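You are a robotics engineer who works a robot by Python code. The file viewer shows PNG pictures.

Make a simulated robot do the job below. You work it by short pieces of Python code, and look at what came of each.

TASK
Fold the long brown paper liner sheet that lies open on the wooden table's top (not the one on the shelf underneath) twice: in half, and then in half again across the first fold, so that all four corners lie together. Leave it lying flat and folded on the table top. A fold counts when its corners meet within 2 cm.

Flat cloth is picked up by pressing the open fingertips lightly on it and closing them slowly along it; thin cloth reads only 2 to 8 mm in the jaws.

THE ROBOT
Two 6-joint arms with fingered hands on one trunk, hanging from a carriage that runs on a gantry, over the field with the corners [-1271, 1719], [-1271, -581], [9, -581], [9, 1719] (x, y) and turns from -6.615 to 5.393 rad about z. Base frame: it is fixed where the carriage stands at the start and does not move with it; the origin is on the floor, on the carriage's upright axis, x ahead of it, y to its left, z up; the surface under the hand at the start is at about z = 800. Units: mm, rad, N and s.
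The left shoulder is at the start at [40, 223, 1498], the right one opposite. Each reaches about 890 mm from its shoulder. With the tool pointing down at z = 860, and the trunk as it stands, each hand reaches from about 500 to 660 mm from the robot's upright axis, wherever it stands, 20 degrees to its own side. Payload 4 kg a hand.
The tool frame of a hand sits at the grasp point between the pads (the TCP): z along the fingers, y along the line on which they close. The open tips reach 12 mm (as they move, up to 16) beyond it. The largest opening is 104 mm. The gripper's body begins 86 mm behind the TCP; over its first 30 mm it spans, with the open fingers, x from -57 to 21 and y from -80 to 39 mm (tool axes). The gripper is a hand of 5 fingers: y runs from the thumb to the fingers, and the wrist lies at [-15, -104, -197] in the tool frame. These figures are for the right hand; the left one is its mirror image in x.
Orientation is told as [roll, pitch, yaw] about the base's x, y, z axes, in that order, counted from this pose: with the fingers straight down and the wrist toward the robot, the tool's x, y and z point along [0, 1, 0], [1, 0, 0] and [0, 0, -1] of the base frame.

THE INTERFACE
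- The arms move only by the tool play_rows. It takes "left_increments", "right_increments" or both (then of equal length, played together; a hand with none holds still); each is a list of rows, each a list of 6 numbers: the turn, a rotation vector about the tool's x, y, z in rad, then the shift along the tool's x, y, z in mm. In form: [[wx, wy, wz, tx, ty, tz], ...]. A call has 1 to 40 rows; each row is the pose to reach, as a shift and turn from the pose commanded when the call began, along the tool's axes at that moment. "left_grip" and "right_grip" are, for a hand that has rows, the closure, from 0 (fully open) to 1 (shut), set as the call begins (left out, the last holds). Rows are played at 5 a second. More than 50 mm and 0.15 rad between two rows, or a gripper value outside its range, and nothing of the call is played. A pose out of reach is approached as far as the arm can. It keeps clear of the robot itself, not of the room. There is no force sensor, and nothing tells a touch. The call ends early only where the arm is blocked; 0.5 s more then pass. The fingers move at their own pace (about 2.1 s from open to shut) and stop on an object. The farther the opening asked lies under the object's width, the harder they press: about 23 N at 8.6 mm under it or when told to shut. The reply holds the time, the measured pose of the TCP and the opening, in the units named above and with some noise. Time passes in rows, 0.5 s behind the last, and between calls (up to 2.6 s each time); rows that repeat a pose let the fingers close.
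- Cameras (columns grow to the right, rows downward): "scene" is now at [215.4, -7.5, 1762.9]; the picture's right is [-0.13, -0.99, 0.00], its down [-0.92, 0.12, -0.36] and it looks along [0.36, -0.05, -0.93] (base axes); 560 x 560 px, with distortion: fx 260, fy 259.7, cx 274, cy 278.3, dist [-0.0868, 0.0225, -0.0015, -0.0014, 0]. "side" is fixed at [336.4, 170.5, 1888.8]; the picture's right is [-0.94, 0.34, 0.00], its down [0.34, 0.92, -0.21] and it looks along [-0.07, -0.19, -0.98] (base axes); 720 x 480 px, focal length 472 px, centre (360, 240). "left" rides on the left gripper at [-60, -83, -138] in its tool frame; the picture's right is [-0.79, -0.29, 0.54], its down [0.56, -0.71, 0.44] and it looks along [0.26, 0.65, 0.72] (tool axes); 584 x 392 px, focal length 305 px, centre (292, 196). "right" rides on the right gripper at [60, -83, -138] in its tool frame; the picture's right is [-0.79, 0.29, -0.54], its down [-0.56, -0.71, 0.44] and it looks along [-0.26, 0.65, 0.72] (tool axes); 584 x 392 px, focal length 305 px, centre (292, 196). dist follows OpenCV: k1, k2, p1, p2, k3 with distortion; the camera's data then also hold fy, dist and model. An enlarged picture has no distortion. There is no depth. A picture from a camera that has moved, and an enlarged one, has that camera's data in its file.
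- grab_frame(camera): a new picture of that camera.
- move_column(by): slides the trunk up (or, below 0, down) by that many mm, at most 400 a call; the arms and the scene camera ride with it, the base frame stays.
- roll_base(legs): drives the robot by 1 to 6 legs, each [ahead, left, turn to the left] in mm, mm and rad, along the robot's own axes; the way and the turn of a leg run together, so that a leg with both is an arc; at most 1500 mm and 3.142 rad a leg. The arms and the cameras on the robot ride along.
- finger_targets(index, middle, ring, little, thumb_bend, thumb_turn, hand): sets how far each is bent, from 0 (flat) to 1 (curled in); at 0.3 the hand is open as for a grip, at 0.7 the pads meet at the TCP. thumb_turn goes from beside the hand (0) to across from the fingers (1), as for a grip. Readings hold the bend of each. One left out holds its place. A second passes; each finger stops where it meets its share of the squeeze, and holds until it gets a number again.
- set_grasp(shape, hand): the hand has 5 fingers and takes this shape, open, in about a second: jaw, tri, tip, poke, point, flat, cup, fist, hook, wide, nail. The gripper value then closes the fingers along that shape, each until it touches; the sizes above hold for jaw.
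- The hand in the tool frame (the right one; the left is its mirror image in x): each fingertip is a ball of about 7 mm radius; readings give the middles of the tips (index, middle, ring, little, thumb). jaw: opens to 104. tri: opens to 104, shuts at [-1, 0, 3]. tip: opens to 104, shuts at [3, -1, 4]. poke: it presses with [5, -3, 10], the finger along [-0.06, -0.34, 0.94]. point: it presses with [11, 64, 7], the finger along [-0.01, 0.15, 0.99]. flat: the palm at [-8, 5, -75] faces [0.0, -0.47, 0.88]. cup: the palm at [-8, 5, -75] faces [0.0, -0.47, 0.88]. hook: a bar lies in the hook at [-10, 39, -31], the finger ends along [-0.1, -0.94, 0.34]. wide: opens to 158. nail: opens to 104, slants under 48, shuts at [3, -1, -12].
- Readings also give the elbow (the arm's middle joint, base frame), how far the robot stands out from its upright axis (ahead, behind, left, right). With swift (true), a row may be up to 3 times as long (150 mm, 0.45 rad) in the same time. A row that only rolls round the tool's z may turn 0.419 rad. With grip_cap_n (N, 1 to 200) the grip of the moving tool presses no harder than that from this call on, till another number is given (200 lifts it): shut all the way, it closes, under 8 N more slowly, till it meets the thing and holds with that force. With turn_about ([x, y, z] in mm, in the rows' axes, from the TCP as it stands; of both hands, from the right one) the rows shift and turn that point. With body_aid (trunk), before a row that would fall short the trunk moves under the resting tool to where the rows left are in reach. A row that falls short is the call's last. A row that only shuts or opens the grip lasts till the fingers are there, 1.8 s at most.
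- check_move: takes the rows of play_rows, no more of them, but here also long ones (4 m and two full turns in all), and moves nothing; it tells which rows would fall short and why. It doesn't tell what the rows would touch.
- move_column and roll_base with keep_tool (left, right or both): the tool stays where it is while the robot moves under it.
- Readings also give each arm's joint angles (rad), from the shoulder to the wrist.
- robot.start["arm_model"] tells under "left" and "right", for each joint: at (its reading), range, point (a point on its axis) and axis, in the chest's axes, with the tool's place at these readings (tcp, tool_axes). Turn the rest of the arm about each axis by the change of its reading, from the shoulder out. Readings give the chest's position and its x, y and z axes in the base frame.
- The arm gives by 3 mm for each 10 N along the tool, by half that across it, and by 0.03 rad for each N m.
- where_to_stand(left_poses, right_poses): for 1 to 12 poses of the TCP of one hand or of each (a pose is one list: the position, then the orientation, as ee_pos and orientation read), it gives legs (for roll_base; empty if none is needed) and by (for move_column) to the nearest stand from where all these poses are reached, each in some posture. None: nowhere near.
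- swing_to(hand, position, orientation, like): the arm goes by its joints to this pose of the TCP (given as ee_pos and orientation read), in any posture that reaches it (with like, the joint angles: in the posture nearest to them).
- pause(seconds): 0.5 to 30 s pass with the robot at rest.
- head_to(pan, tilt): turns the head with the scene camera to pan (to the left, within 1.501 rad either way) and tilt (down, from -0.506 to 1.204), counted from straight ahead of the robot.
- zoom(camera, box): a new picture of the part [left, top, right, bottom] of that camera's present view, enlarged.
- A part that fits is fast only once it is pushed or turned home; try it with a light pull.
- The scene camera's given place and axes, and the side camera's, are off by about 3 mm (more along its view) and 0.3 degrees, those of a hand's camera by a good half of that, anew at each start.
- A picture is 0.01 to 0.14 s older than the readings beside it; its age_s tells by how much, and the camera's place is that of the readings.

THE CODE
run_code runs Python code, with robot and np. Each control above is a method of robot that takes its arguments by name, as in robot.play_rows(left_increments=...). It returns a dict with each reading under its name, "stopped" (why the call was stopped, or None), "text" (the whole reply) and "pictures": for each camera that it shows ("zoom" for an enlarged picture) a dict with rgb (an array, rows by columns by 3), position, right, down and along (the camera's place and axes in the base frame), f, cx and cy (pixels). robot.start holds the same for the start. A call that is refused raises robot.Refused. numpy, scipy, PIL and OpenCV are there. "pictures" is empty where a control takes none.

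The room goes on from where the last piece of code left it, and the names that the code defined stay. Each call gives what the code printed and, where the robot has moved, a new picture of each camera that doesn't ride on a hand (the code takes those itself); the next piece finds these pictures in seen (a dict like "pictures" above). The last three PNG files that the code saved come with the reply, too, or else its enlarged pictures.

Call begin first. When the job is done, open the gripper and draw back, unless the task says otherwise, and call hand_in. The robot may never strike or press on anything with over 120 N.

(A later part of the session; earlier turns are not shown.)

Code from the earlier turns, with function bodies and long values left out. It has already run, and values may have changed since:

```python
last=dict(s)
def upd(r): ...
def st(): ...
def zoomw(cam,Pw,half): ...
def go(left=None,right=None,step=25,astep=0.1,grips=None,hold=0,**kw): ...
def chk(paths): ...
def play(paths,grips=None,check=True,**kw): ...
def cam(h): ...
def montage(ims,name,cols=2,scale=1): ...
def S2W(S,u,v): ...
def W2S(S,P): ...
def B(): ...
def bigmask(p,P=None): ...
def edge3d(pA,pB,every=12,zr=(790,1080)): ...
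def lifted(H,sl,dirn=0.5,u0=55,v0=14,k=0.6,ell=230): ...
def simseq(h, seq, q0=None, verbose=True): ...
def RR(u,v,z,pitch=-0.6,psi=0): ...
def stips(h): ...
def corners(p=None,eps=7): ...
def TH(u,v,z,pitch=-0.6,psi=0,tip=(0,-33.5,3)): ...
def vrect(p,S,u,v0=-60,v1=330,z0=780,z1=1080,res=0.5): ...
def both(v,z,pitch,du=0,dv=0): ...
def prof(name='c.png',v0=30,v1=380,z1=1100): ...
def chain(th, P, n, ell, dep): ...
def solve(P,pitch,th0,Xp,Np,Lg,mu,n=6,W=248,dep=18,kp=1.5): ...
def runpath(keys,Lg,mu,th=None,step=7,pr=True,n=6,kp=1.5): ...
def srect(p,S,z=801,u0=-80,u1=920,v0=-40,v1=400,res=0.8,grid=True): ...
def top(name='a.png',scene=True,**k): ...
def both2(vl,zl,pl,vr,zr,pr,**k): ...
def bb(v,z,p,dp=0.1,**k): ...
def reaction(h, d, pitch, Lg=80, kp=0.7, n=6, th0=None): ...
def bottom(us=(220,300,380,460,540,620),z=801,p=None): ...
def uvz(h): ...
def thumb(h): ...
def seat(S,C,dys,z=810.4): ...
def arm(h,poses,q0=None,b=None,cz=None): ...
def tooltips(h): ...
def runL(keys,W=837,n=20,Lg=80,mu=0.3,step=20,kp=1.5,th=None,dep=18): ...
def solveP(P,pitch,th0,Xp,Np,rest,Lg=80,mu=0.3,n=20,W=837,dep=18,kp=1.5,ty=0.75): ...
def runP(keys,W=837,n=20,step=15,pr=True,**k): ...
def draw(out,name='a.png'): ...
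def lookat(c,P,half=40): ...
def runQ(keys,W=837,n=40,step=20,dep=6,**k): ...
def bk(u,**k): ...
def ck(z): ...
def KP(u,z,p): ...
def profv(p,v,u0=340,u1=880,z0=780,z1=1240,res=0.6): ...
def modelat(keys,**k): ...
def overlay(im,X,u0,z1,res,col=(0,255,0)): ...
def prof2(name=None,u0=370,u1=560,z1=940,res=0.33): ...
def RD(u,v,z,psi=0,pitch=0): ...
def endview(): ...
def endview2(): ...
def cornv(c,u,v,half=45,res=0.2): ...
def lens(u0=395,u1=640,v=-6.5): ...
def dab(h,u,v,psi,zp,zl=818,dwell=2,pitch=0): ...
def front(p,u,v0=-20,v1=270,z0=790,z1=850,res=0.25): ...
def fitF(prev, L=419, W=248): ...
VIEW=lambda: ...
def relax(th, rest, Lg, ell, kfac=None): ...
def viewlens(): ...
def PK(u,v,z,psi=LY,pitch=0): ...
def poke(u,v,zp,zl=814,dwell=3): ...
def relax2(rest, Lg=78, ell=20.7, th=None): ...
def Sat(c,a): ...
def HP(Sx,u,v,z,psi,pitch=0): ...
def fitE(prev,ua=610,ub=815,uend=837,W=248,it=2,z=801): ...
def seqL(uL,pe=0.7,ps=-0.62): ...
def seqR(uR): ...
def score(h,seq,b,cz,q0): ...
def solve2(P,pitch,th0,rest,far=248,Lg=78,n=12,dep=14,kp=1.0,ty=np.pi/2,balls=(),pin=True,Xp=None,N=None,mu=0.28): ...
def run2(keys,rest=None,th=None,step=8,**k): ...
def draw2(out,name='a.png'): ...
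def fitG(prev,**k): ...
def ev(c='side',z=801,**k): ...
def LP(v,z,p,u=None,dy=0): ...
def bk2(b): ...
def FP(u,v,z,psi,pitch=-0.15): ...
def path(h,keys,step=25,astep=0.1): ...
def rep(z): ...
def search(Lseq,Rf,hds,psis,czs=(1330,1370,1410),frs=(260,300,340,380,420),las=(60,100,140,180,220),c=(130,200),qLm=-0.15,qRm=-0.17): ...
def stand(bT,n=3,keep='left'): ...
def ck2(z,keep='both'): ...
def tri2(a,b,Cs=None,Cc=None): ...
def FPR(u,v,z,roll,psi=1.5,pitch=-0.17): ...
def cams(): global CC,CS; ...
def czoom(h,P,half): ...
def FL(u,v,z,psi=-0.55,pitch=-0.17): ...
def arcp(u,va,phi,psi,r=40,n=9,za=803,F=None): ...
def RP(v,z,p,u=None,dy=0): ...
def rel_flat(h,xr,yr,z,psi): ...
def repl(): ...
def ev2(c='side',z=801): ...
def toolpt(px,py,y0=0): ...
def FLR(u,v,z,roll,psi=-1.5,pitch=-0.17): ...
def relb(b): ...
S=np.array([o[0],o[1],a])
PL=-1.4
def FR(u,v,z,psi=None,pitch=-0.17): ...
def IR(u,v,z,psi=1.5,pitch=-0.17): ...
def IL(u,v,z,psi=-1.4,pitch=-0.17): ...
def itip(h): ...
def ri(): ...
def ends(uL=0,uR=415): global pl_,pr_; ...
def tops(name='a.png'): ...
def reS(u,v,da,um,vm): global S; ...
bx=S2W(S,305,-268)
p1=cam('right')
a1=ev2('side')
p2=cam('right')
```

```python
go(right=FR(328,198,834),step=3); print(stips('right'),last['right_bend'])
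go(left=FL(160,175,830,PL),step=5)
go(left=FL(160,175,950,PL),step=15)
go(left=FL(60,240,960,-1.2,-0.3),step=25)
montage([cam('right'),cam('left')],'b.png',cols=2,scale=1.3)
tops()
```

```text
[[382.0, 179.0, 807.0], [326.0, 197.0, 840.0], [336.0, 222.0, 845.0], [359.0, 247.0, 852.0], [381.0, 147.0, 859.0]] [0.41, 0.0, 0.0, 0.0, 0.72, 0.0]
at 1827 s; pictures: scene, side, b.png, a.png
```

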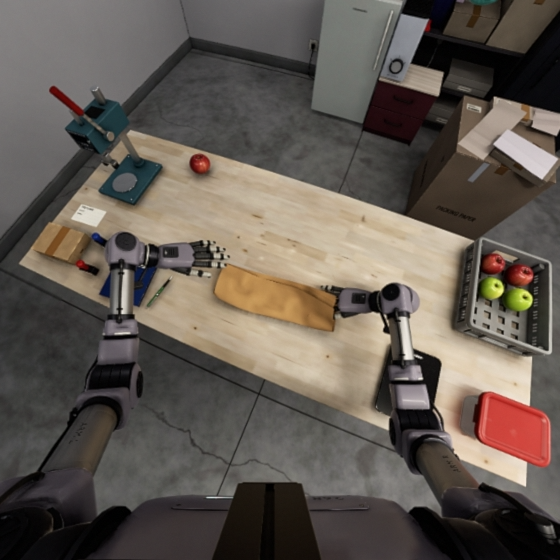

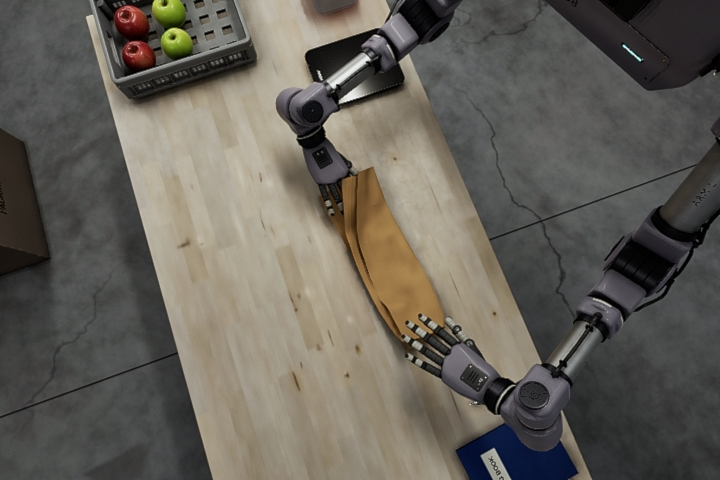

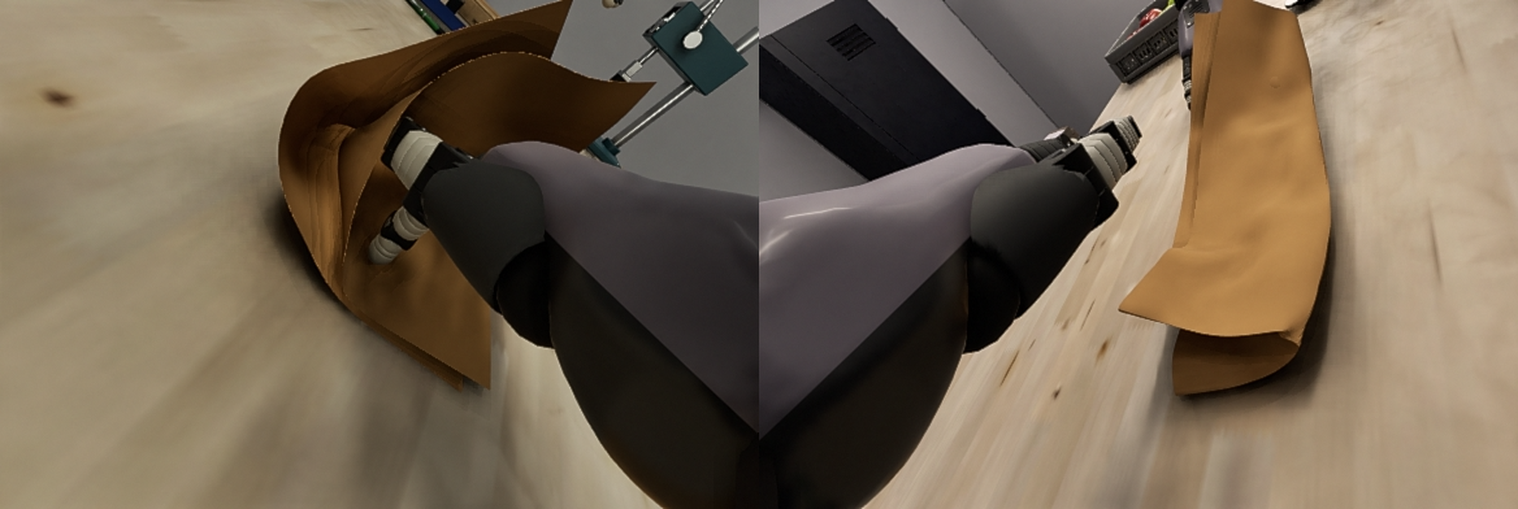

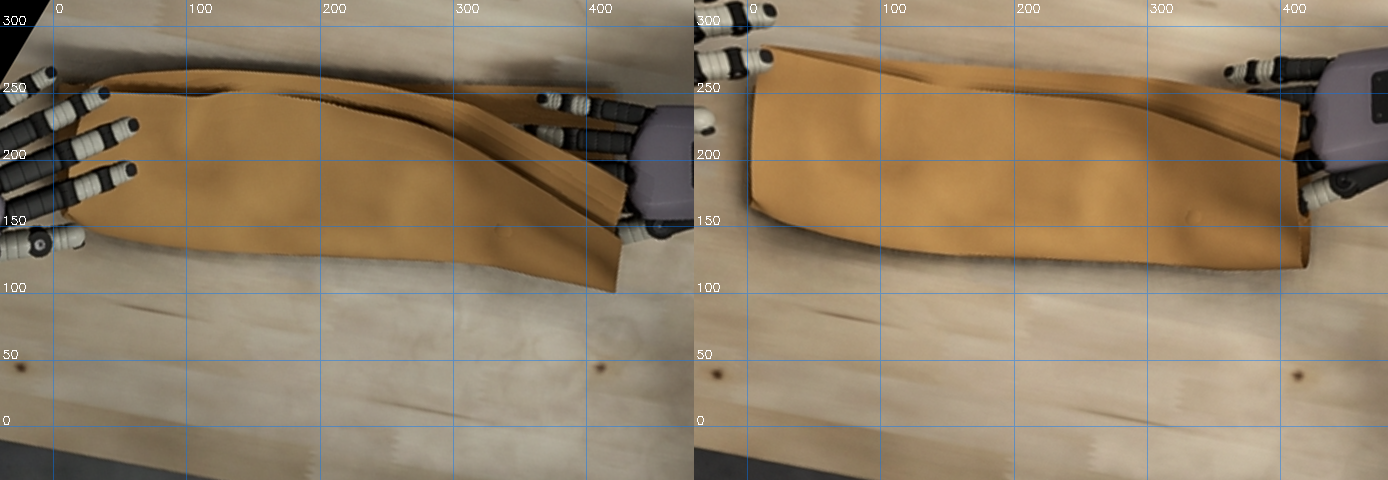

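```python
bx=S2W(S,205,-245)
stand((bx[0],bx[1],S[2]+0.2),n=1,keep='both')
ck2(1350)
st(); print(stips('right'))
print(chk({'left':path('left',[FL(-25,243,900,-1.45),FL(-25,243,814,-1.45),FL(170,243,814,-1.45)])}))
tops()
```

```text
[-221.4, -59.0, 0.385] [-24.8 195.  912.1] [426.8 191.1 802.7] None
col None 1352.3 [-24.2 196.3 912.7] [427.1 191.  802.7]
left [177.9, 247.9, 912.7] [0.001, -0.298, -1.013] w 36.9 q [0.237, 0.105, 0.0, 1.728, 1.033, -1.653, -1.145]
right [255.4, -196.7, 802.7] [0.004, -0.187, 1.77] w 46.1 q [-0.014, 0.506, 0.0, 1.581, 1.33, -1.431, -1.445]
base [-221.4, -59.0, 0.385] chest [-216.6, -56.8, 1352.3] t 1833.6
[[382.0, 181.0, 807.0], [326.0, 200.0, 841.0], [336.0, 225.0, 845.0], [360.0, 249.0, 852.0], [381.0, 150.0, 859.0]]
[]
at 1834 s; pictures: scene, side, a.png
```

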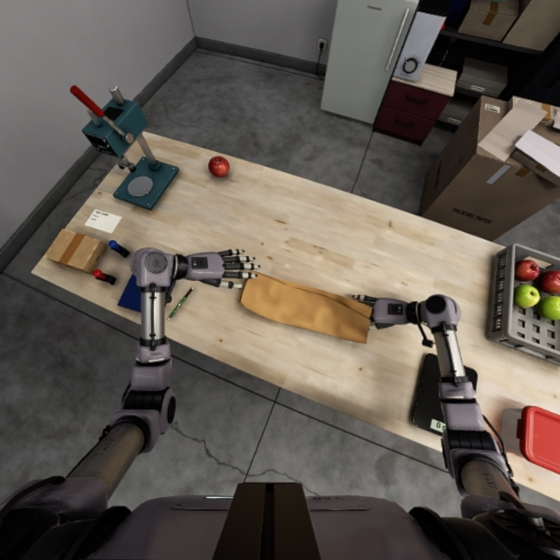

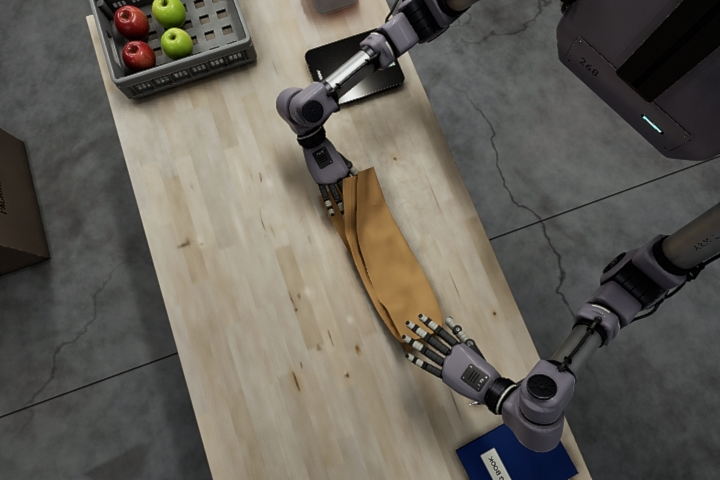

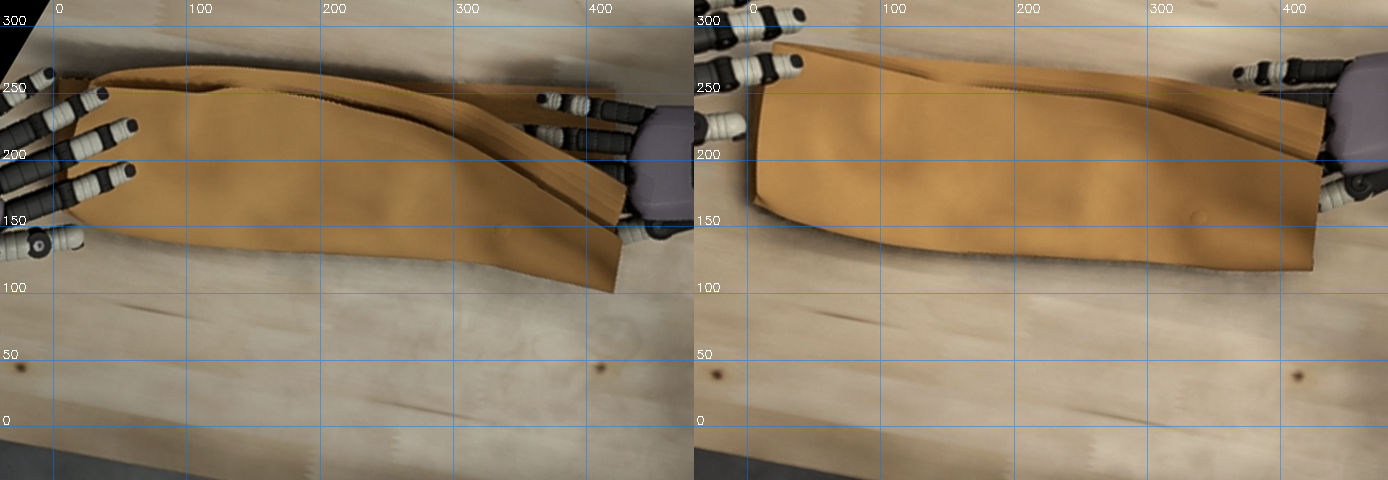

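```python
go(left=FL(-25,248,930,-1.45),step=20)
go(left=FL(-25,248,820,-1.45),step=12)
p0=czoom('left',np.r_[S2W(S,10,200),830],170)
go(left=FL(45,248,819,-1.45),step=4)
p1=cam('left'); a1=ev2('side')
go(left=FL(100,246,814,-1.45),step=4)
montage([p0,p1,cam('left')],'b.png',cols=3)
montage([a1,ev2('side')],'a.png',cols=2)
```

```text
at 1845 s; pictures: scene, side, b.png, a.png
```

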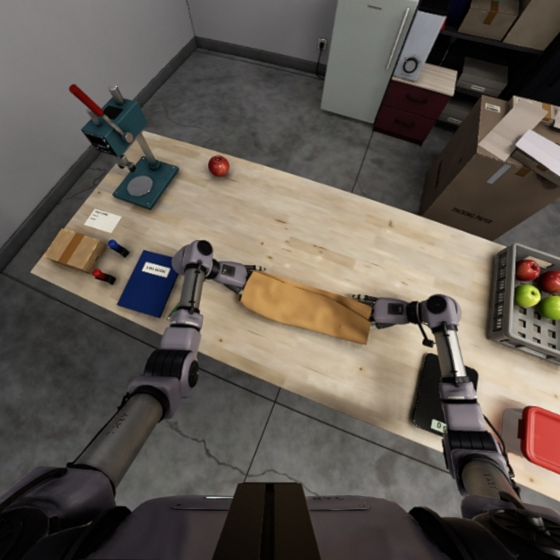

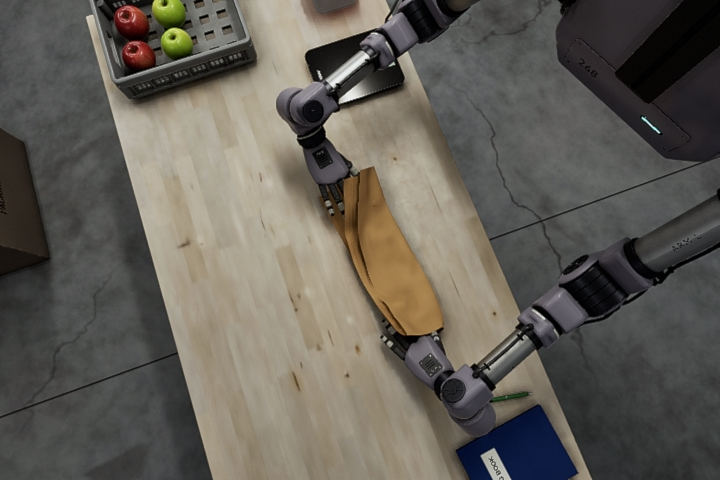

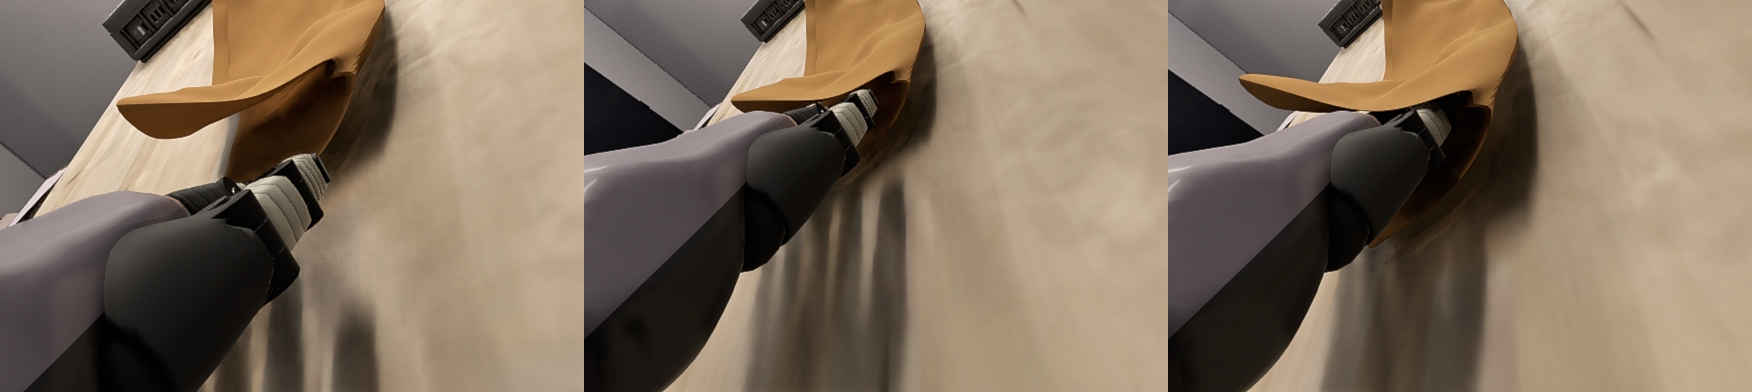

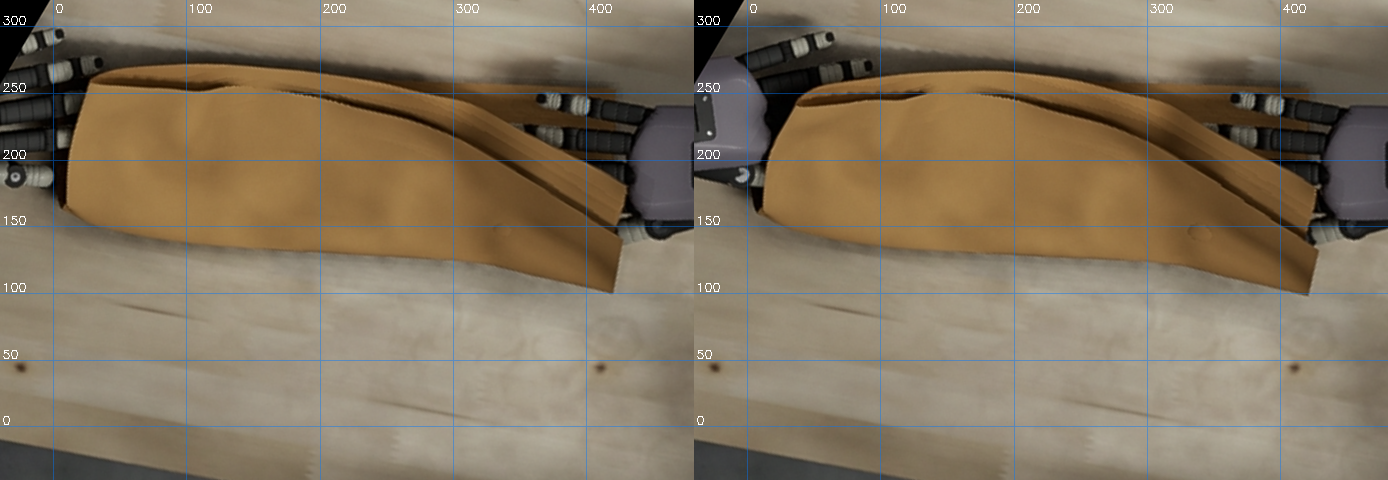

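```python
go(left=FL(140,240,815,-1.45),step=4)
a1=ev2('side')
go(left=FL(145,228,848,-1.45),step=4)
upd(robot.finger_targets(index=0.42,hand='left')); upd(robot.pause(seconds=0.5))
go(left=FL(145,222,834,-1.45),step=3)
print(stips('left'),last['left_bend'])
montage([cam('right'),cam('left')],'b.png',cols=2,scale=1.3)
montage([a1,ev2('side'),ev2('scene')],'a.png',cols=2)
```

```text
[[93.0, 197.0, 808.0], [146.0, 223.0, 843.0], [134.0, 247.0, 845.0], [106.0, 268.0, 853.0], [98.0, 167.0, 860.0]] [0.41, 0.0, 0.0, 0.01, 0.74, 0.0]
at 1853 s; pictures: scene, side, b.png, a.png
```

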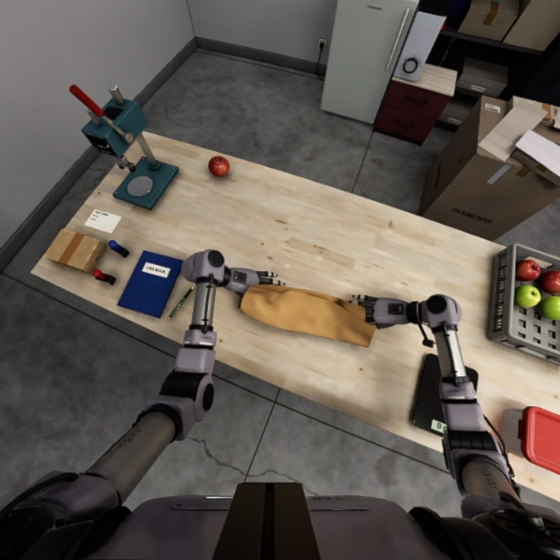

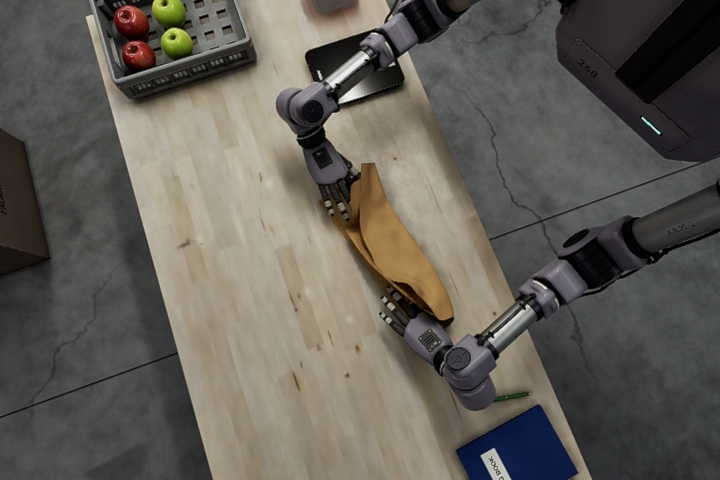

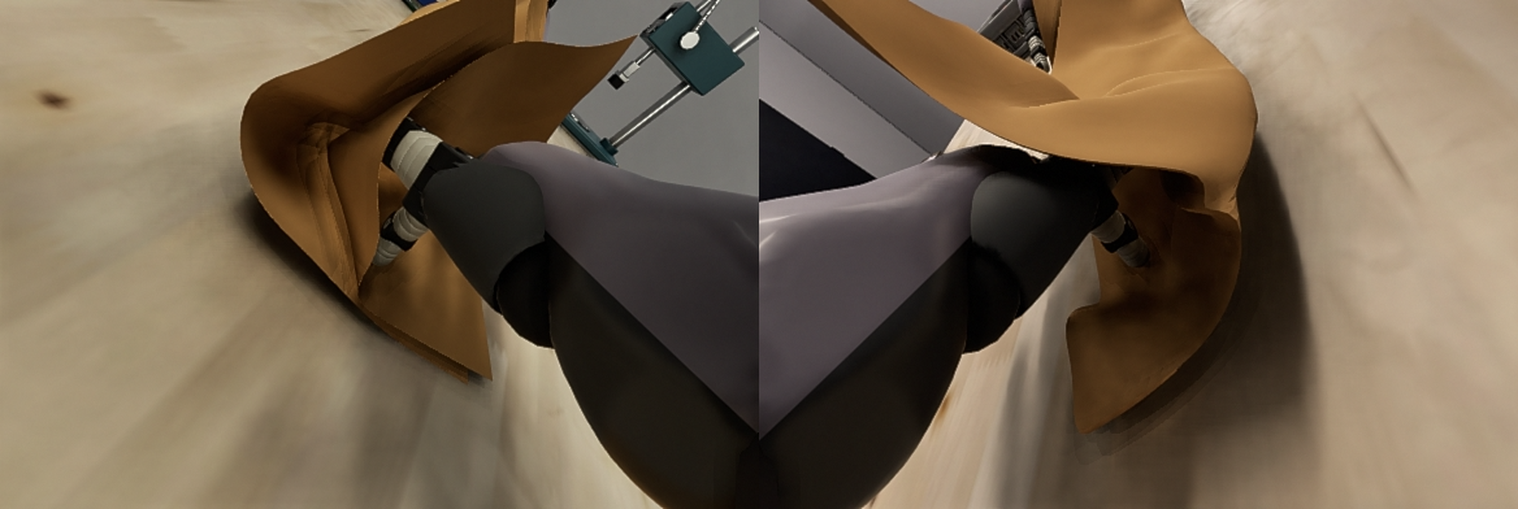

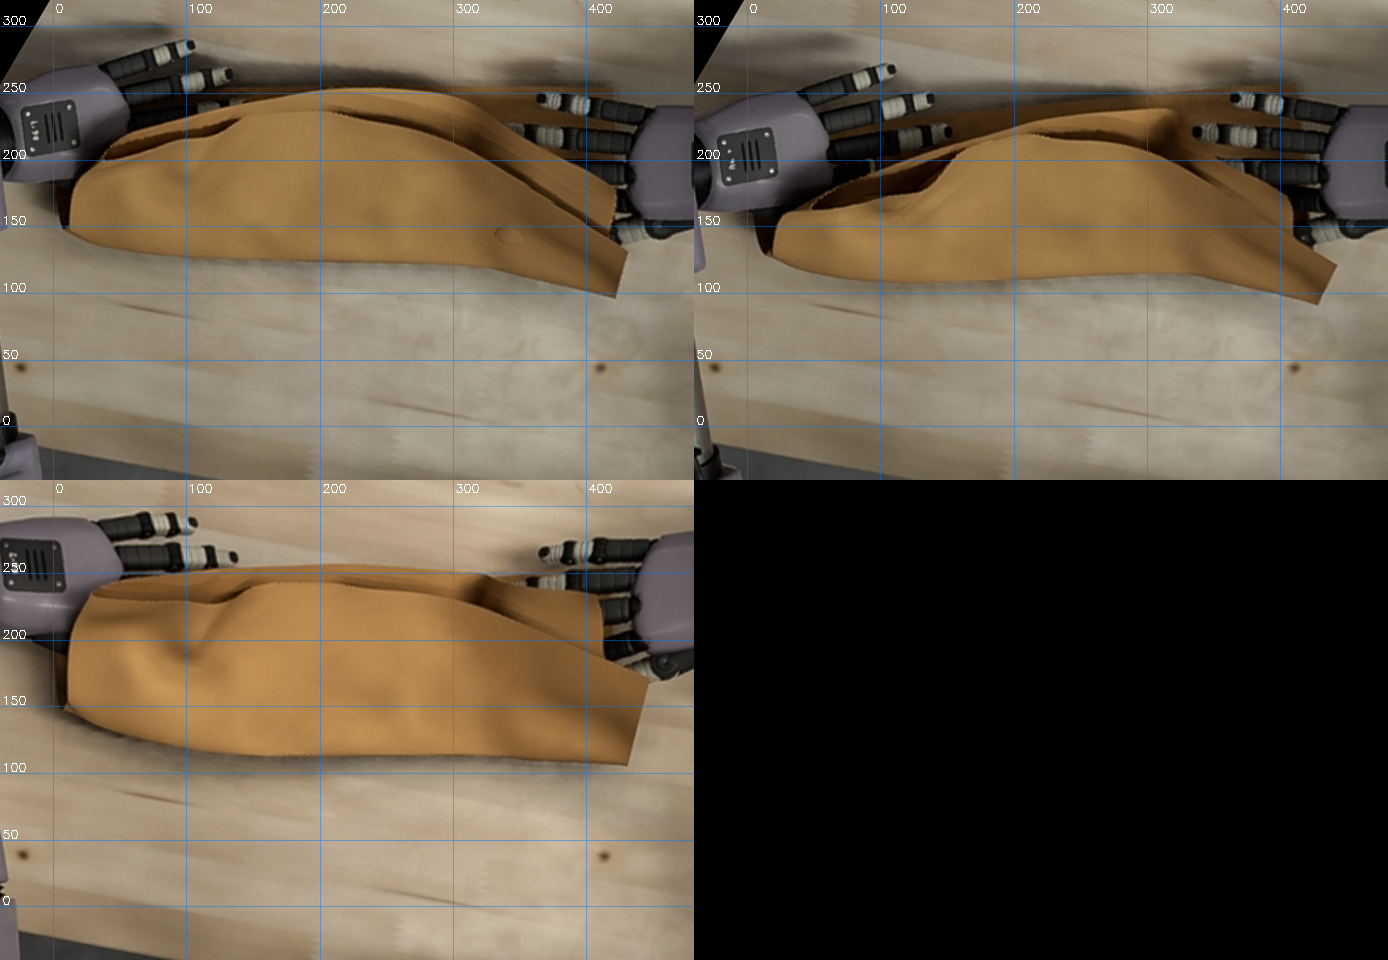

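```python
go(right=FR(328,200,850),step=4)
upd(robot.finger_targets(index=0.0,hand='right'))
go(right=FR(328,205,818),step=5)
go(right=FR(280,205,816),step=4)
p1=cam('right'); a1=ev2('side')
go(right=FR(245,203,816),step=4)
montage([p1,cam('right'),cam('left')],'b.png',cols=3)
montage([a1,ev2('side'),ev2('scene')],'a.png',cols=2)
```

```text
at 1864 s; pictures: scene, side, b.png, a.png
```

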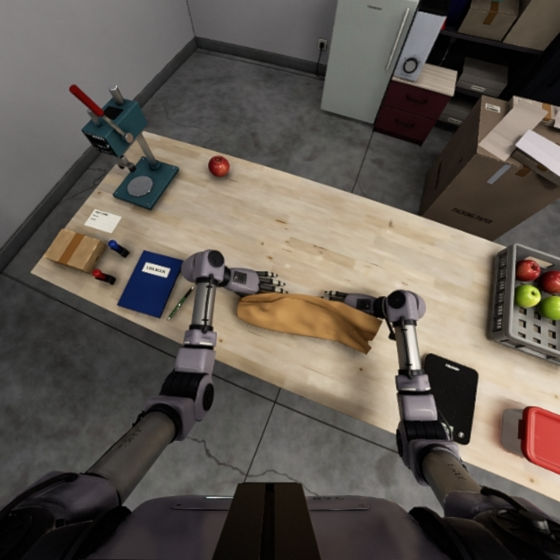

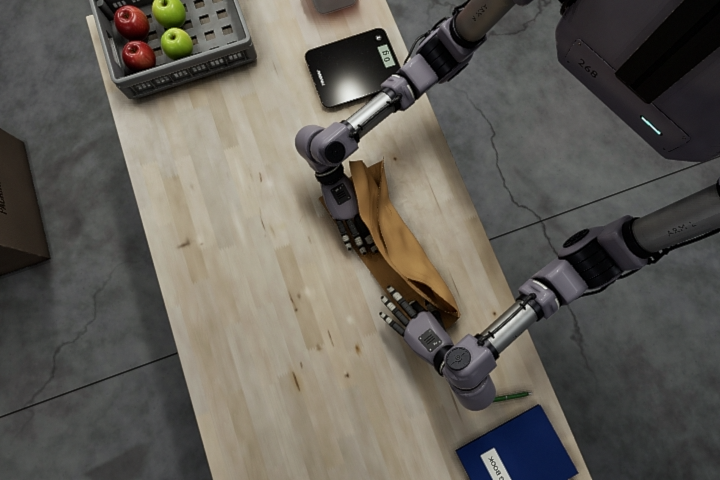

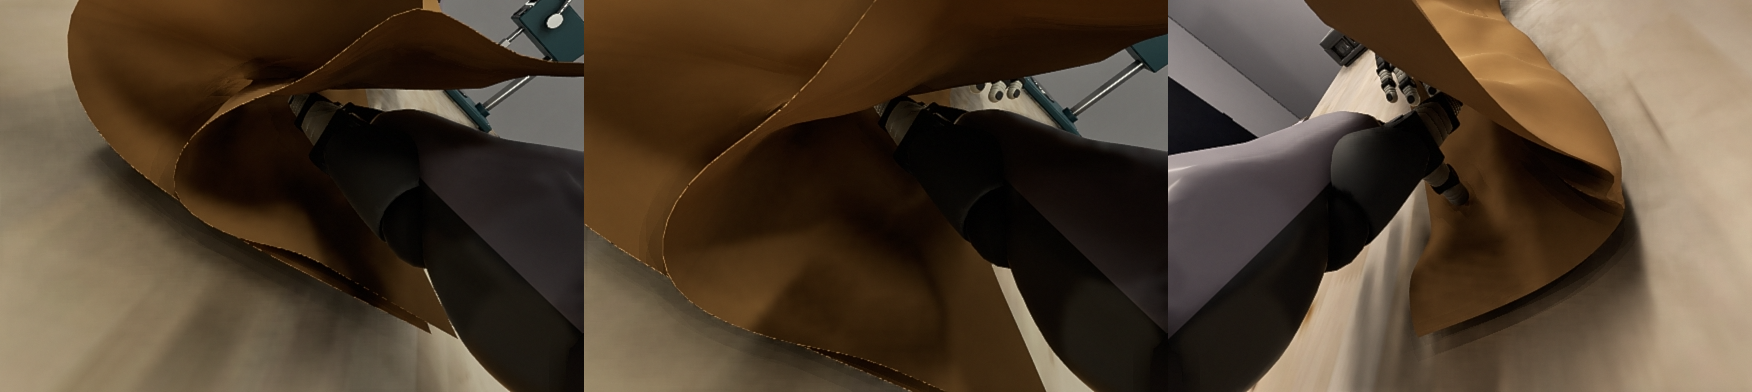

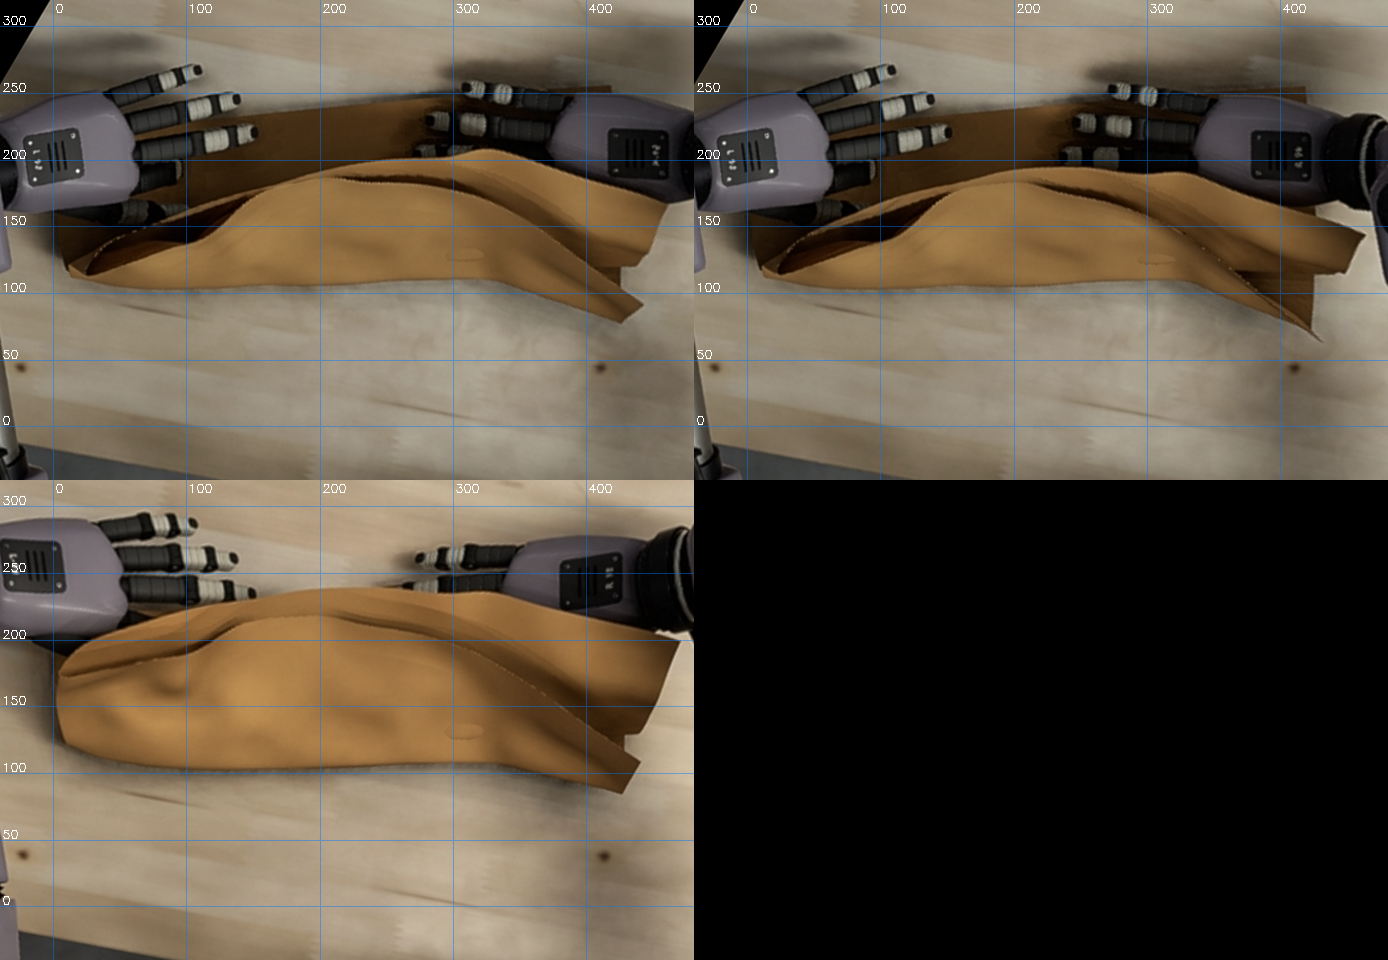

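```python
go(right=FR(245,192,815),step=3)
go(right=FR(245,192,797),step=4); rep(797)
go(left=FL(145,222,852,-1.45),step=4)
upd(robot.finger_targets(index=0.0,hand='left'))
go(left=FL(172,215,852,-1.45),step=5)
go(left=FL(172,160,868,-1.45),step=5)
a1=ev2('side')
go(left=FL(172,120,868,-1.45),step=5)
montage([cam('right'),cam('left')],'b.png',cols=2)
montage([a1,ev2('side'),ev2('scene')],'a.png',cols=2)
```

```text
797 1.7 [808. 807. 807. 814. 821.] [0.0, 0.0, 0.0, 0.0, 0.7, 0.0] [-0.01, -0.189, 1.773]
Traceback (most recent call last):
  File "code277", line 5, in <module>
    go(left=FL(172,215,852,-1.45),step=5)
    ~~^^^^^^^^^^^^^^^^^^^^^^^^^^^^^^^^^^^
  File "code7", line 39, in go
    return play({h:interp(cmd[h],t,n)+[t]*hold for h,t in T.items()},grips,**kw)
  File "code9", line 12, in play
    if bad: raise RuntimeError('would fall short: %s'%bad)
            ^^^^^^^^^^^^^^^^^^^^^^^^^^^^^^^^^^^^^^^^^^^^^^
RuntimeError: would fall short: [('left hand would fall short', "row 6 (row 6: the arm would meet the robot's body; short by 5.0 mm and 0.0 rad; another posture of the arm reaches the last pose; with body_aid the robot looks for a place from which the rows are in reach)")]
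at 1870 s; pictures: scene, side
```

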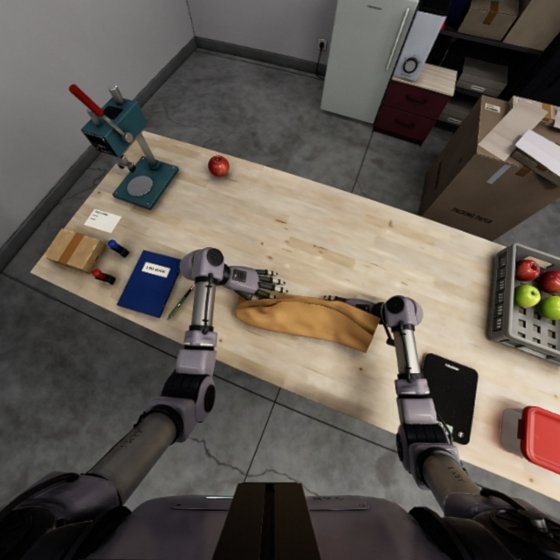

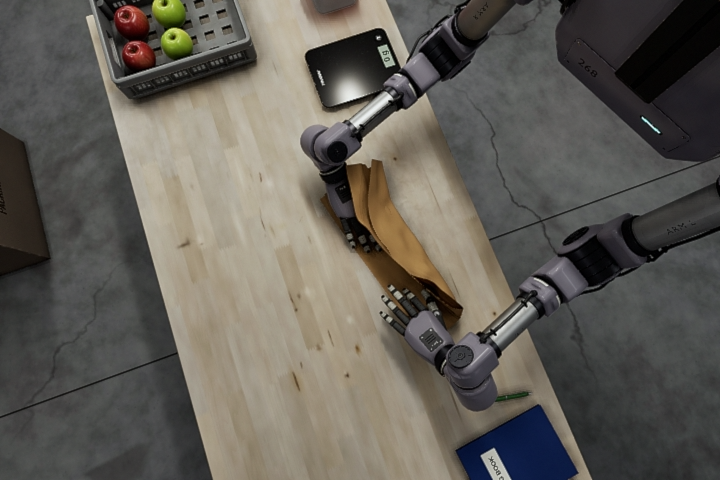

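```python
keys=[FL(155,190,860,-1.45),FL(162,150,868,-1.45),FL(168,110,868,-1.45)]
print(chk({'left':path('left',keys+[FL(172,70,850,-1.45),FL(172,70,805,-1.45)])}))
play({'left':path('left',keys[:2],step=5)})
a1=ev2('side')
play({'left':path('left',keys[2:],step=5)})
montage([cam('right'),cam('left')],'b.png',cols=2)
montage([a1,ev2('side'),ev2('scene')],'a.png',cols=2)
```

```text
[('left hand would fall short', "row 5, 6, 7, 8, 9 (row 5: the arm would meet the robot's body; short by 19.0 mm and 0.0 rad; another posture of the arm reaches the last pose; with body_aid the robot looks for a place from which the rows are in reach)")]
Traceback (most recent call last):
  File "code278", line 3, in <module>
    play({'left':path('left',keys[:2],step=5)})
    ~~~~^^^^^^^^^^^^^^^^^^^^^^^^^^^^^^^^^^^^^^^
  File "code9", line 12, in play
    if bad: raise RuntimeError('would fall short: %s'%bad)
            ^^^^^^^^^^^^^^^^^^^^^^^^^^^^^^^^^^^^^^^^^^^^^^
RuntimeError: would fall short: [('left hand would fall short', "row 16 (row 16: the arm would meet the robot's body; short by 3.0 mm and 0.0 rad; another posture of the arm reaches the last pose; with body_aid the robot looks for a place from which the rows are in reach)")]
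at 1870 s; pictures: scene, side
```

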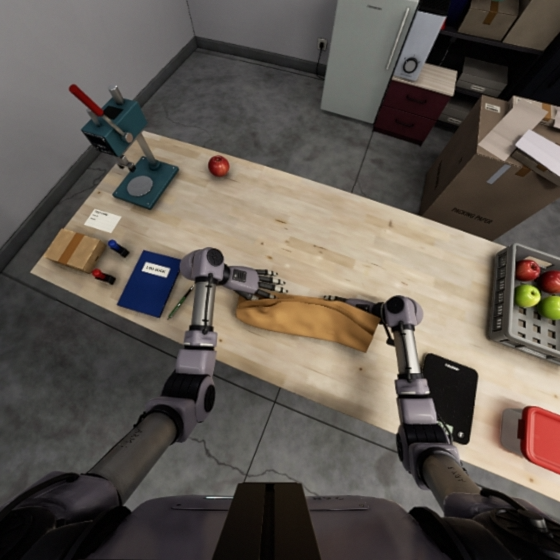

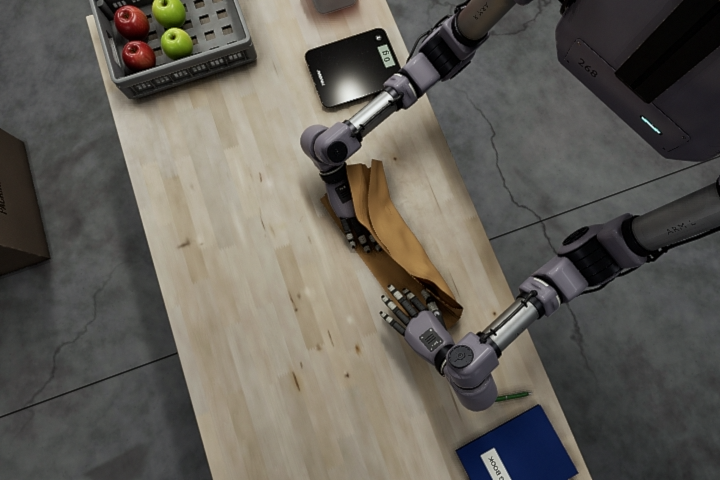

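```python
bx=S2W(S,222,-305)
stand((bx[0],bx[1],S[2]+0.14),n=1,keep='both')
st()
go(right=FR(245,192,797),step=4); rep(797)
keys=[FL(165,190,860,-1.45),FL(175,150,868,-1.45),FL(178,110,868,-1.45)]
print(chk({'left':path('left',keys+[FL(178,70,850,-1.45),FL(178,70,805,-1.45)])}))
play({'left':path('left',keys[:2],step=5)})
a1=ev2('side')
play({'left':path('left',keys[2:],step=5)})
montage([cam('right'),cam('left')],'b.png',cols=2)
montage([a1,ev2('side'),ev2('scene')],'a.png',cols=2)
```

```text
[-271.9, -85.5, 0.323] [ 47.8 200.1 816.7] [343.6 183.5 764.7] None
left [194.9, 177.8, 816.7] [0.002, -0.172, -1.266] w 36.8 q [0.499, -0.051, 0.0, 1.093, 0.773, -1.581, -1.553]
right [232.8, -116.1, 764.7] [-0.013, -0.198, 1.772] w 37.9 q [0.274, 0.141, 0.0, 1.244, 0.981, -1.471, -1.566]
base [-271.9, -85.5, 0.323] chest [-271.1, -85.5, 1350.3] t 1874.7
797 1.6 [808. 808. 807. 813. 821.] [0.0, 0.0, 0.0, 0.0, 0.7, 0.0] [-0.002, -0.186, 1.775]
[]
at 1882 s; pictures: scene, side, b.png, a.png
```

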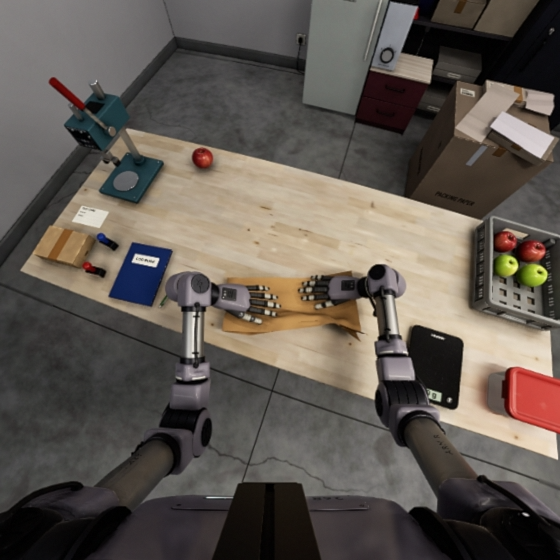

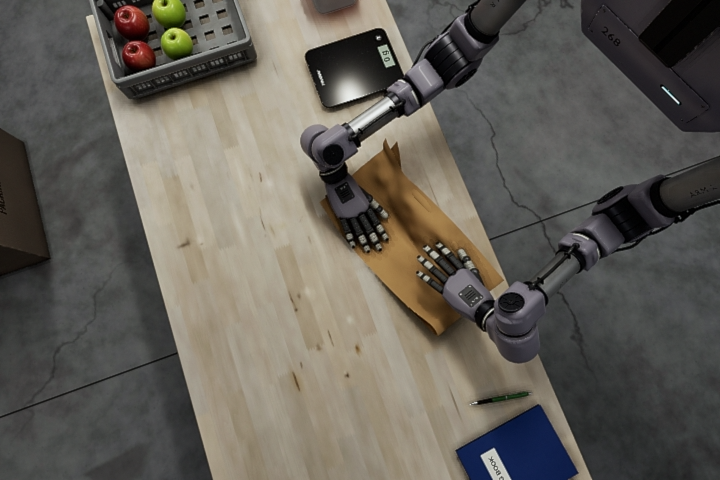

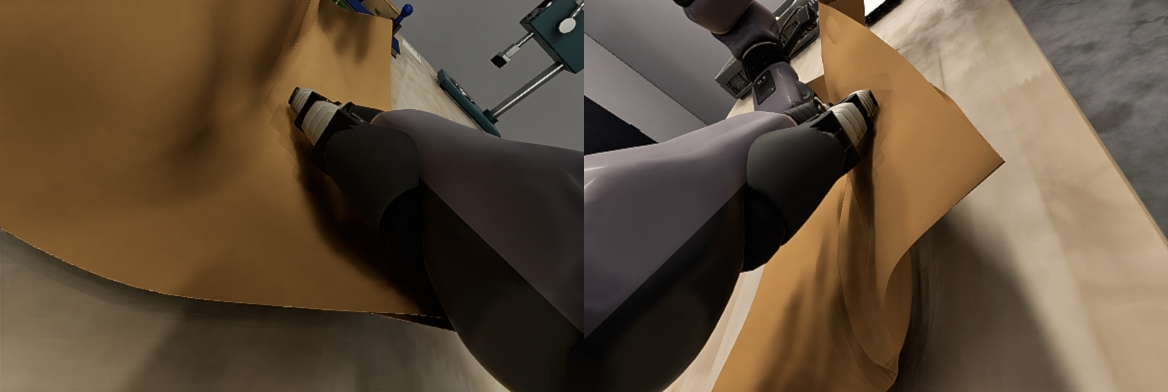

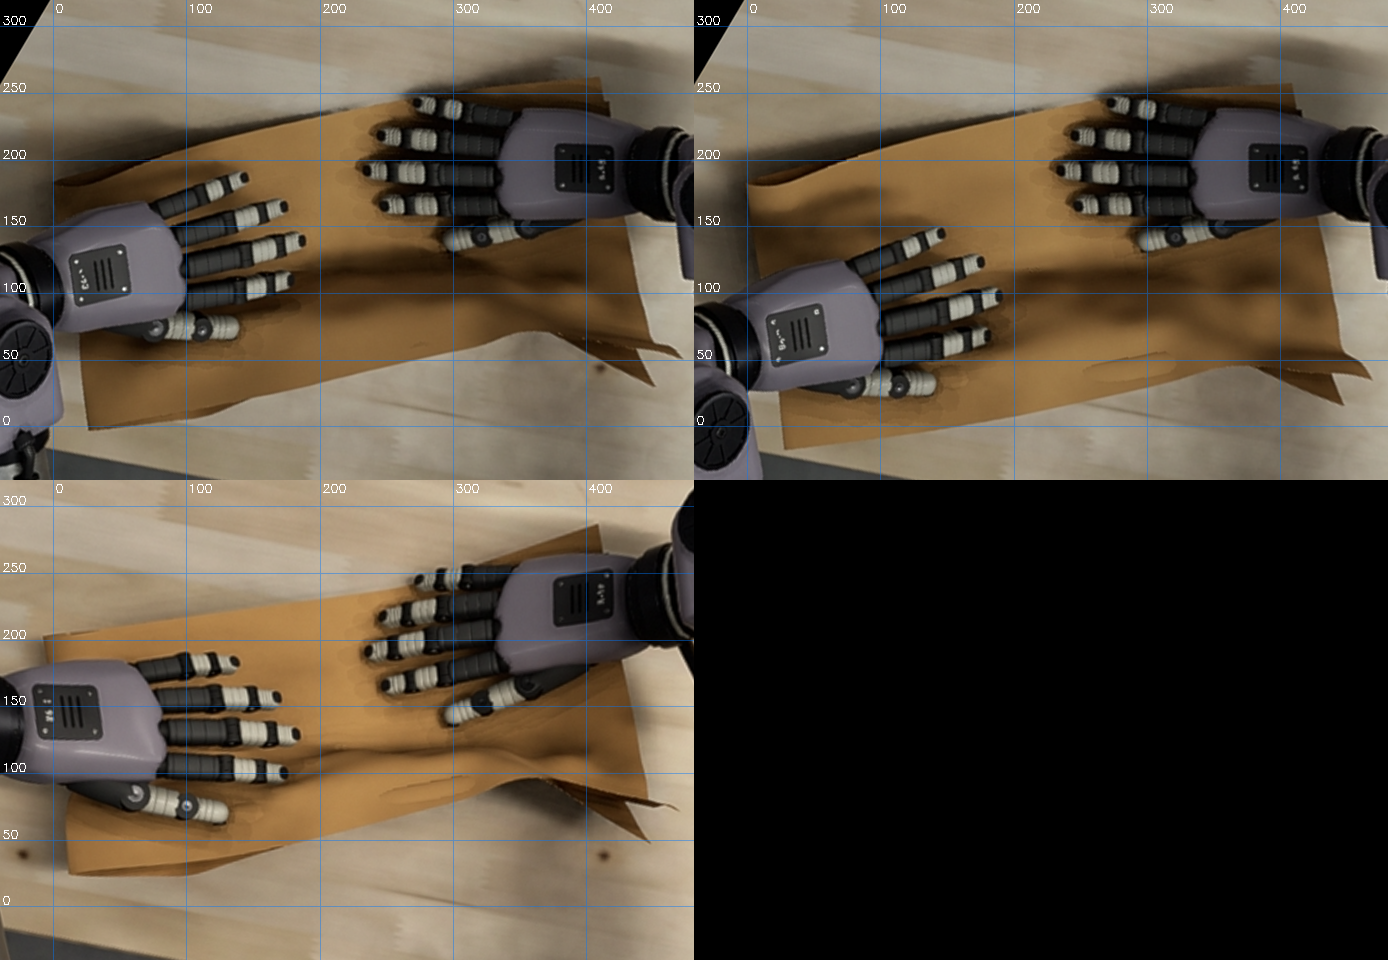

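```python
play({'left':path('left',[FL(180,75,852,-1.45),FL(180,62,825,-1.4),FL(180,62,803,-1.4)],step=5)}); repl()
upd(robot.pause(seconds=10))
montage([cam('right'),cam('left')],'b.png',cols=2)
def ev3(c,u0=-60,u1=500,v0=-80,v1=320,res=0.8):
    return srect(zoomw(c,np.r_[S2W(S,(u0+u1)/2,(v0+v1)/2),800],(140 if c=='side' else 105)*max(1,(u1-u0)/560)),S,z=801,u0=u0,u1=u1,v0=v0,v1=v1,res=res)
def tops(name='a.png',**k): montage([ev3('side',**k),ev3('scene',**k)],name,cols=2)
tops()
```

```text
1.9 [[176.0, 36.0, 815.0], [182.0, 64.0, 812.0], [168.0, 86.0, 812.0], [139.0, 106.0, 819.0], [137.0, 4.0, 827.0]] [0.0, 0.0, 0.0, 0.01, 0.7, 0.0] [0.0, -0.191, -1.216]
at 1897 s; pictures: scene, side, b.png, a.png
```

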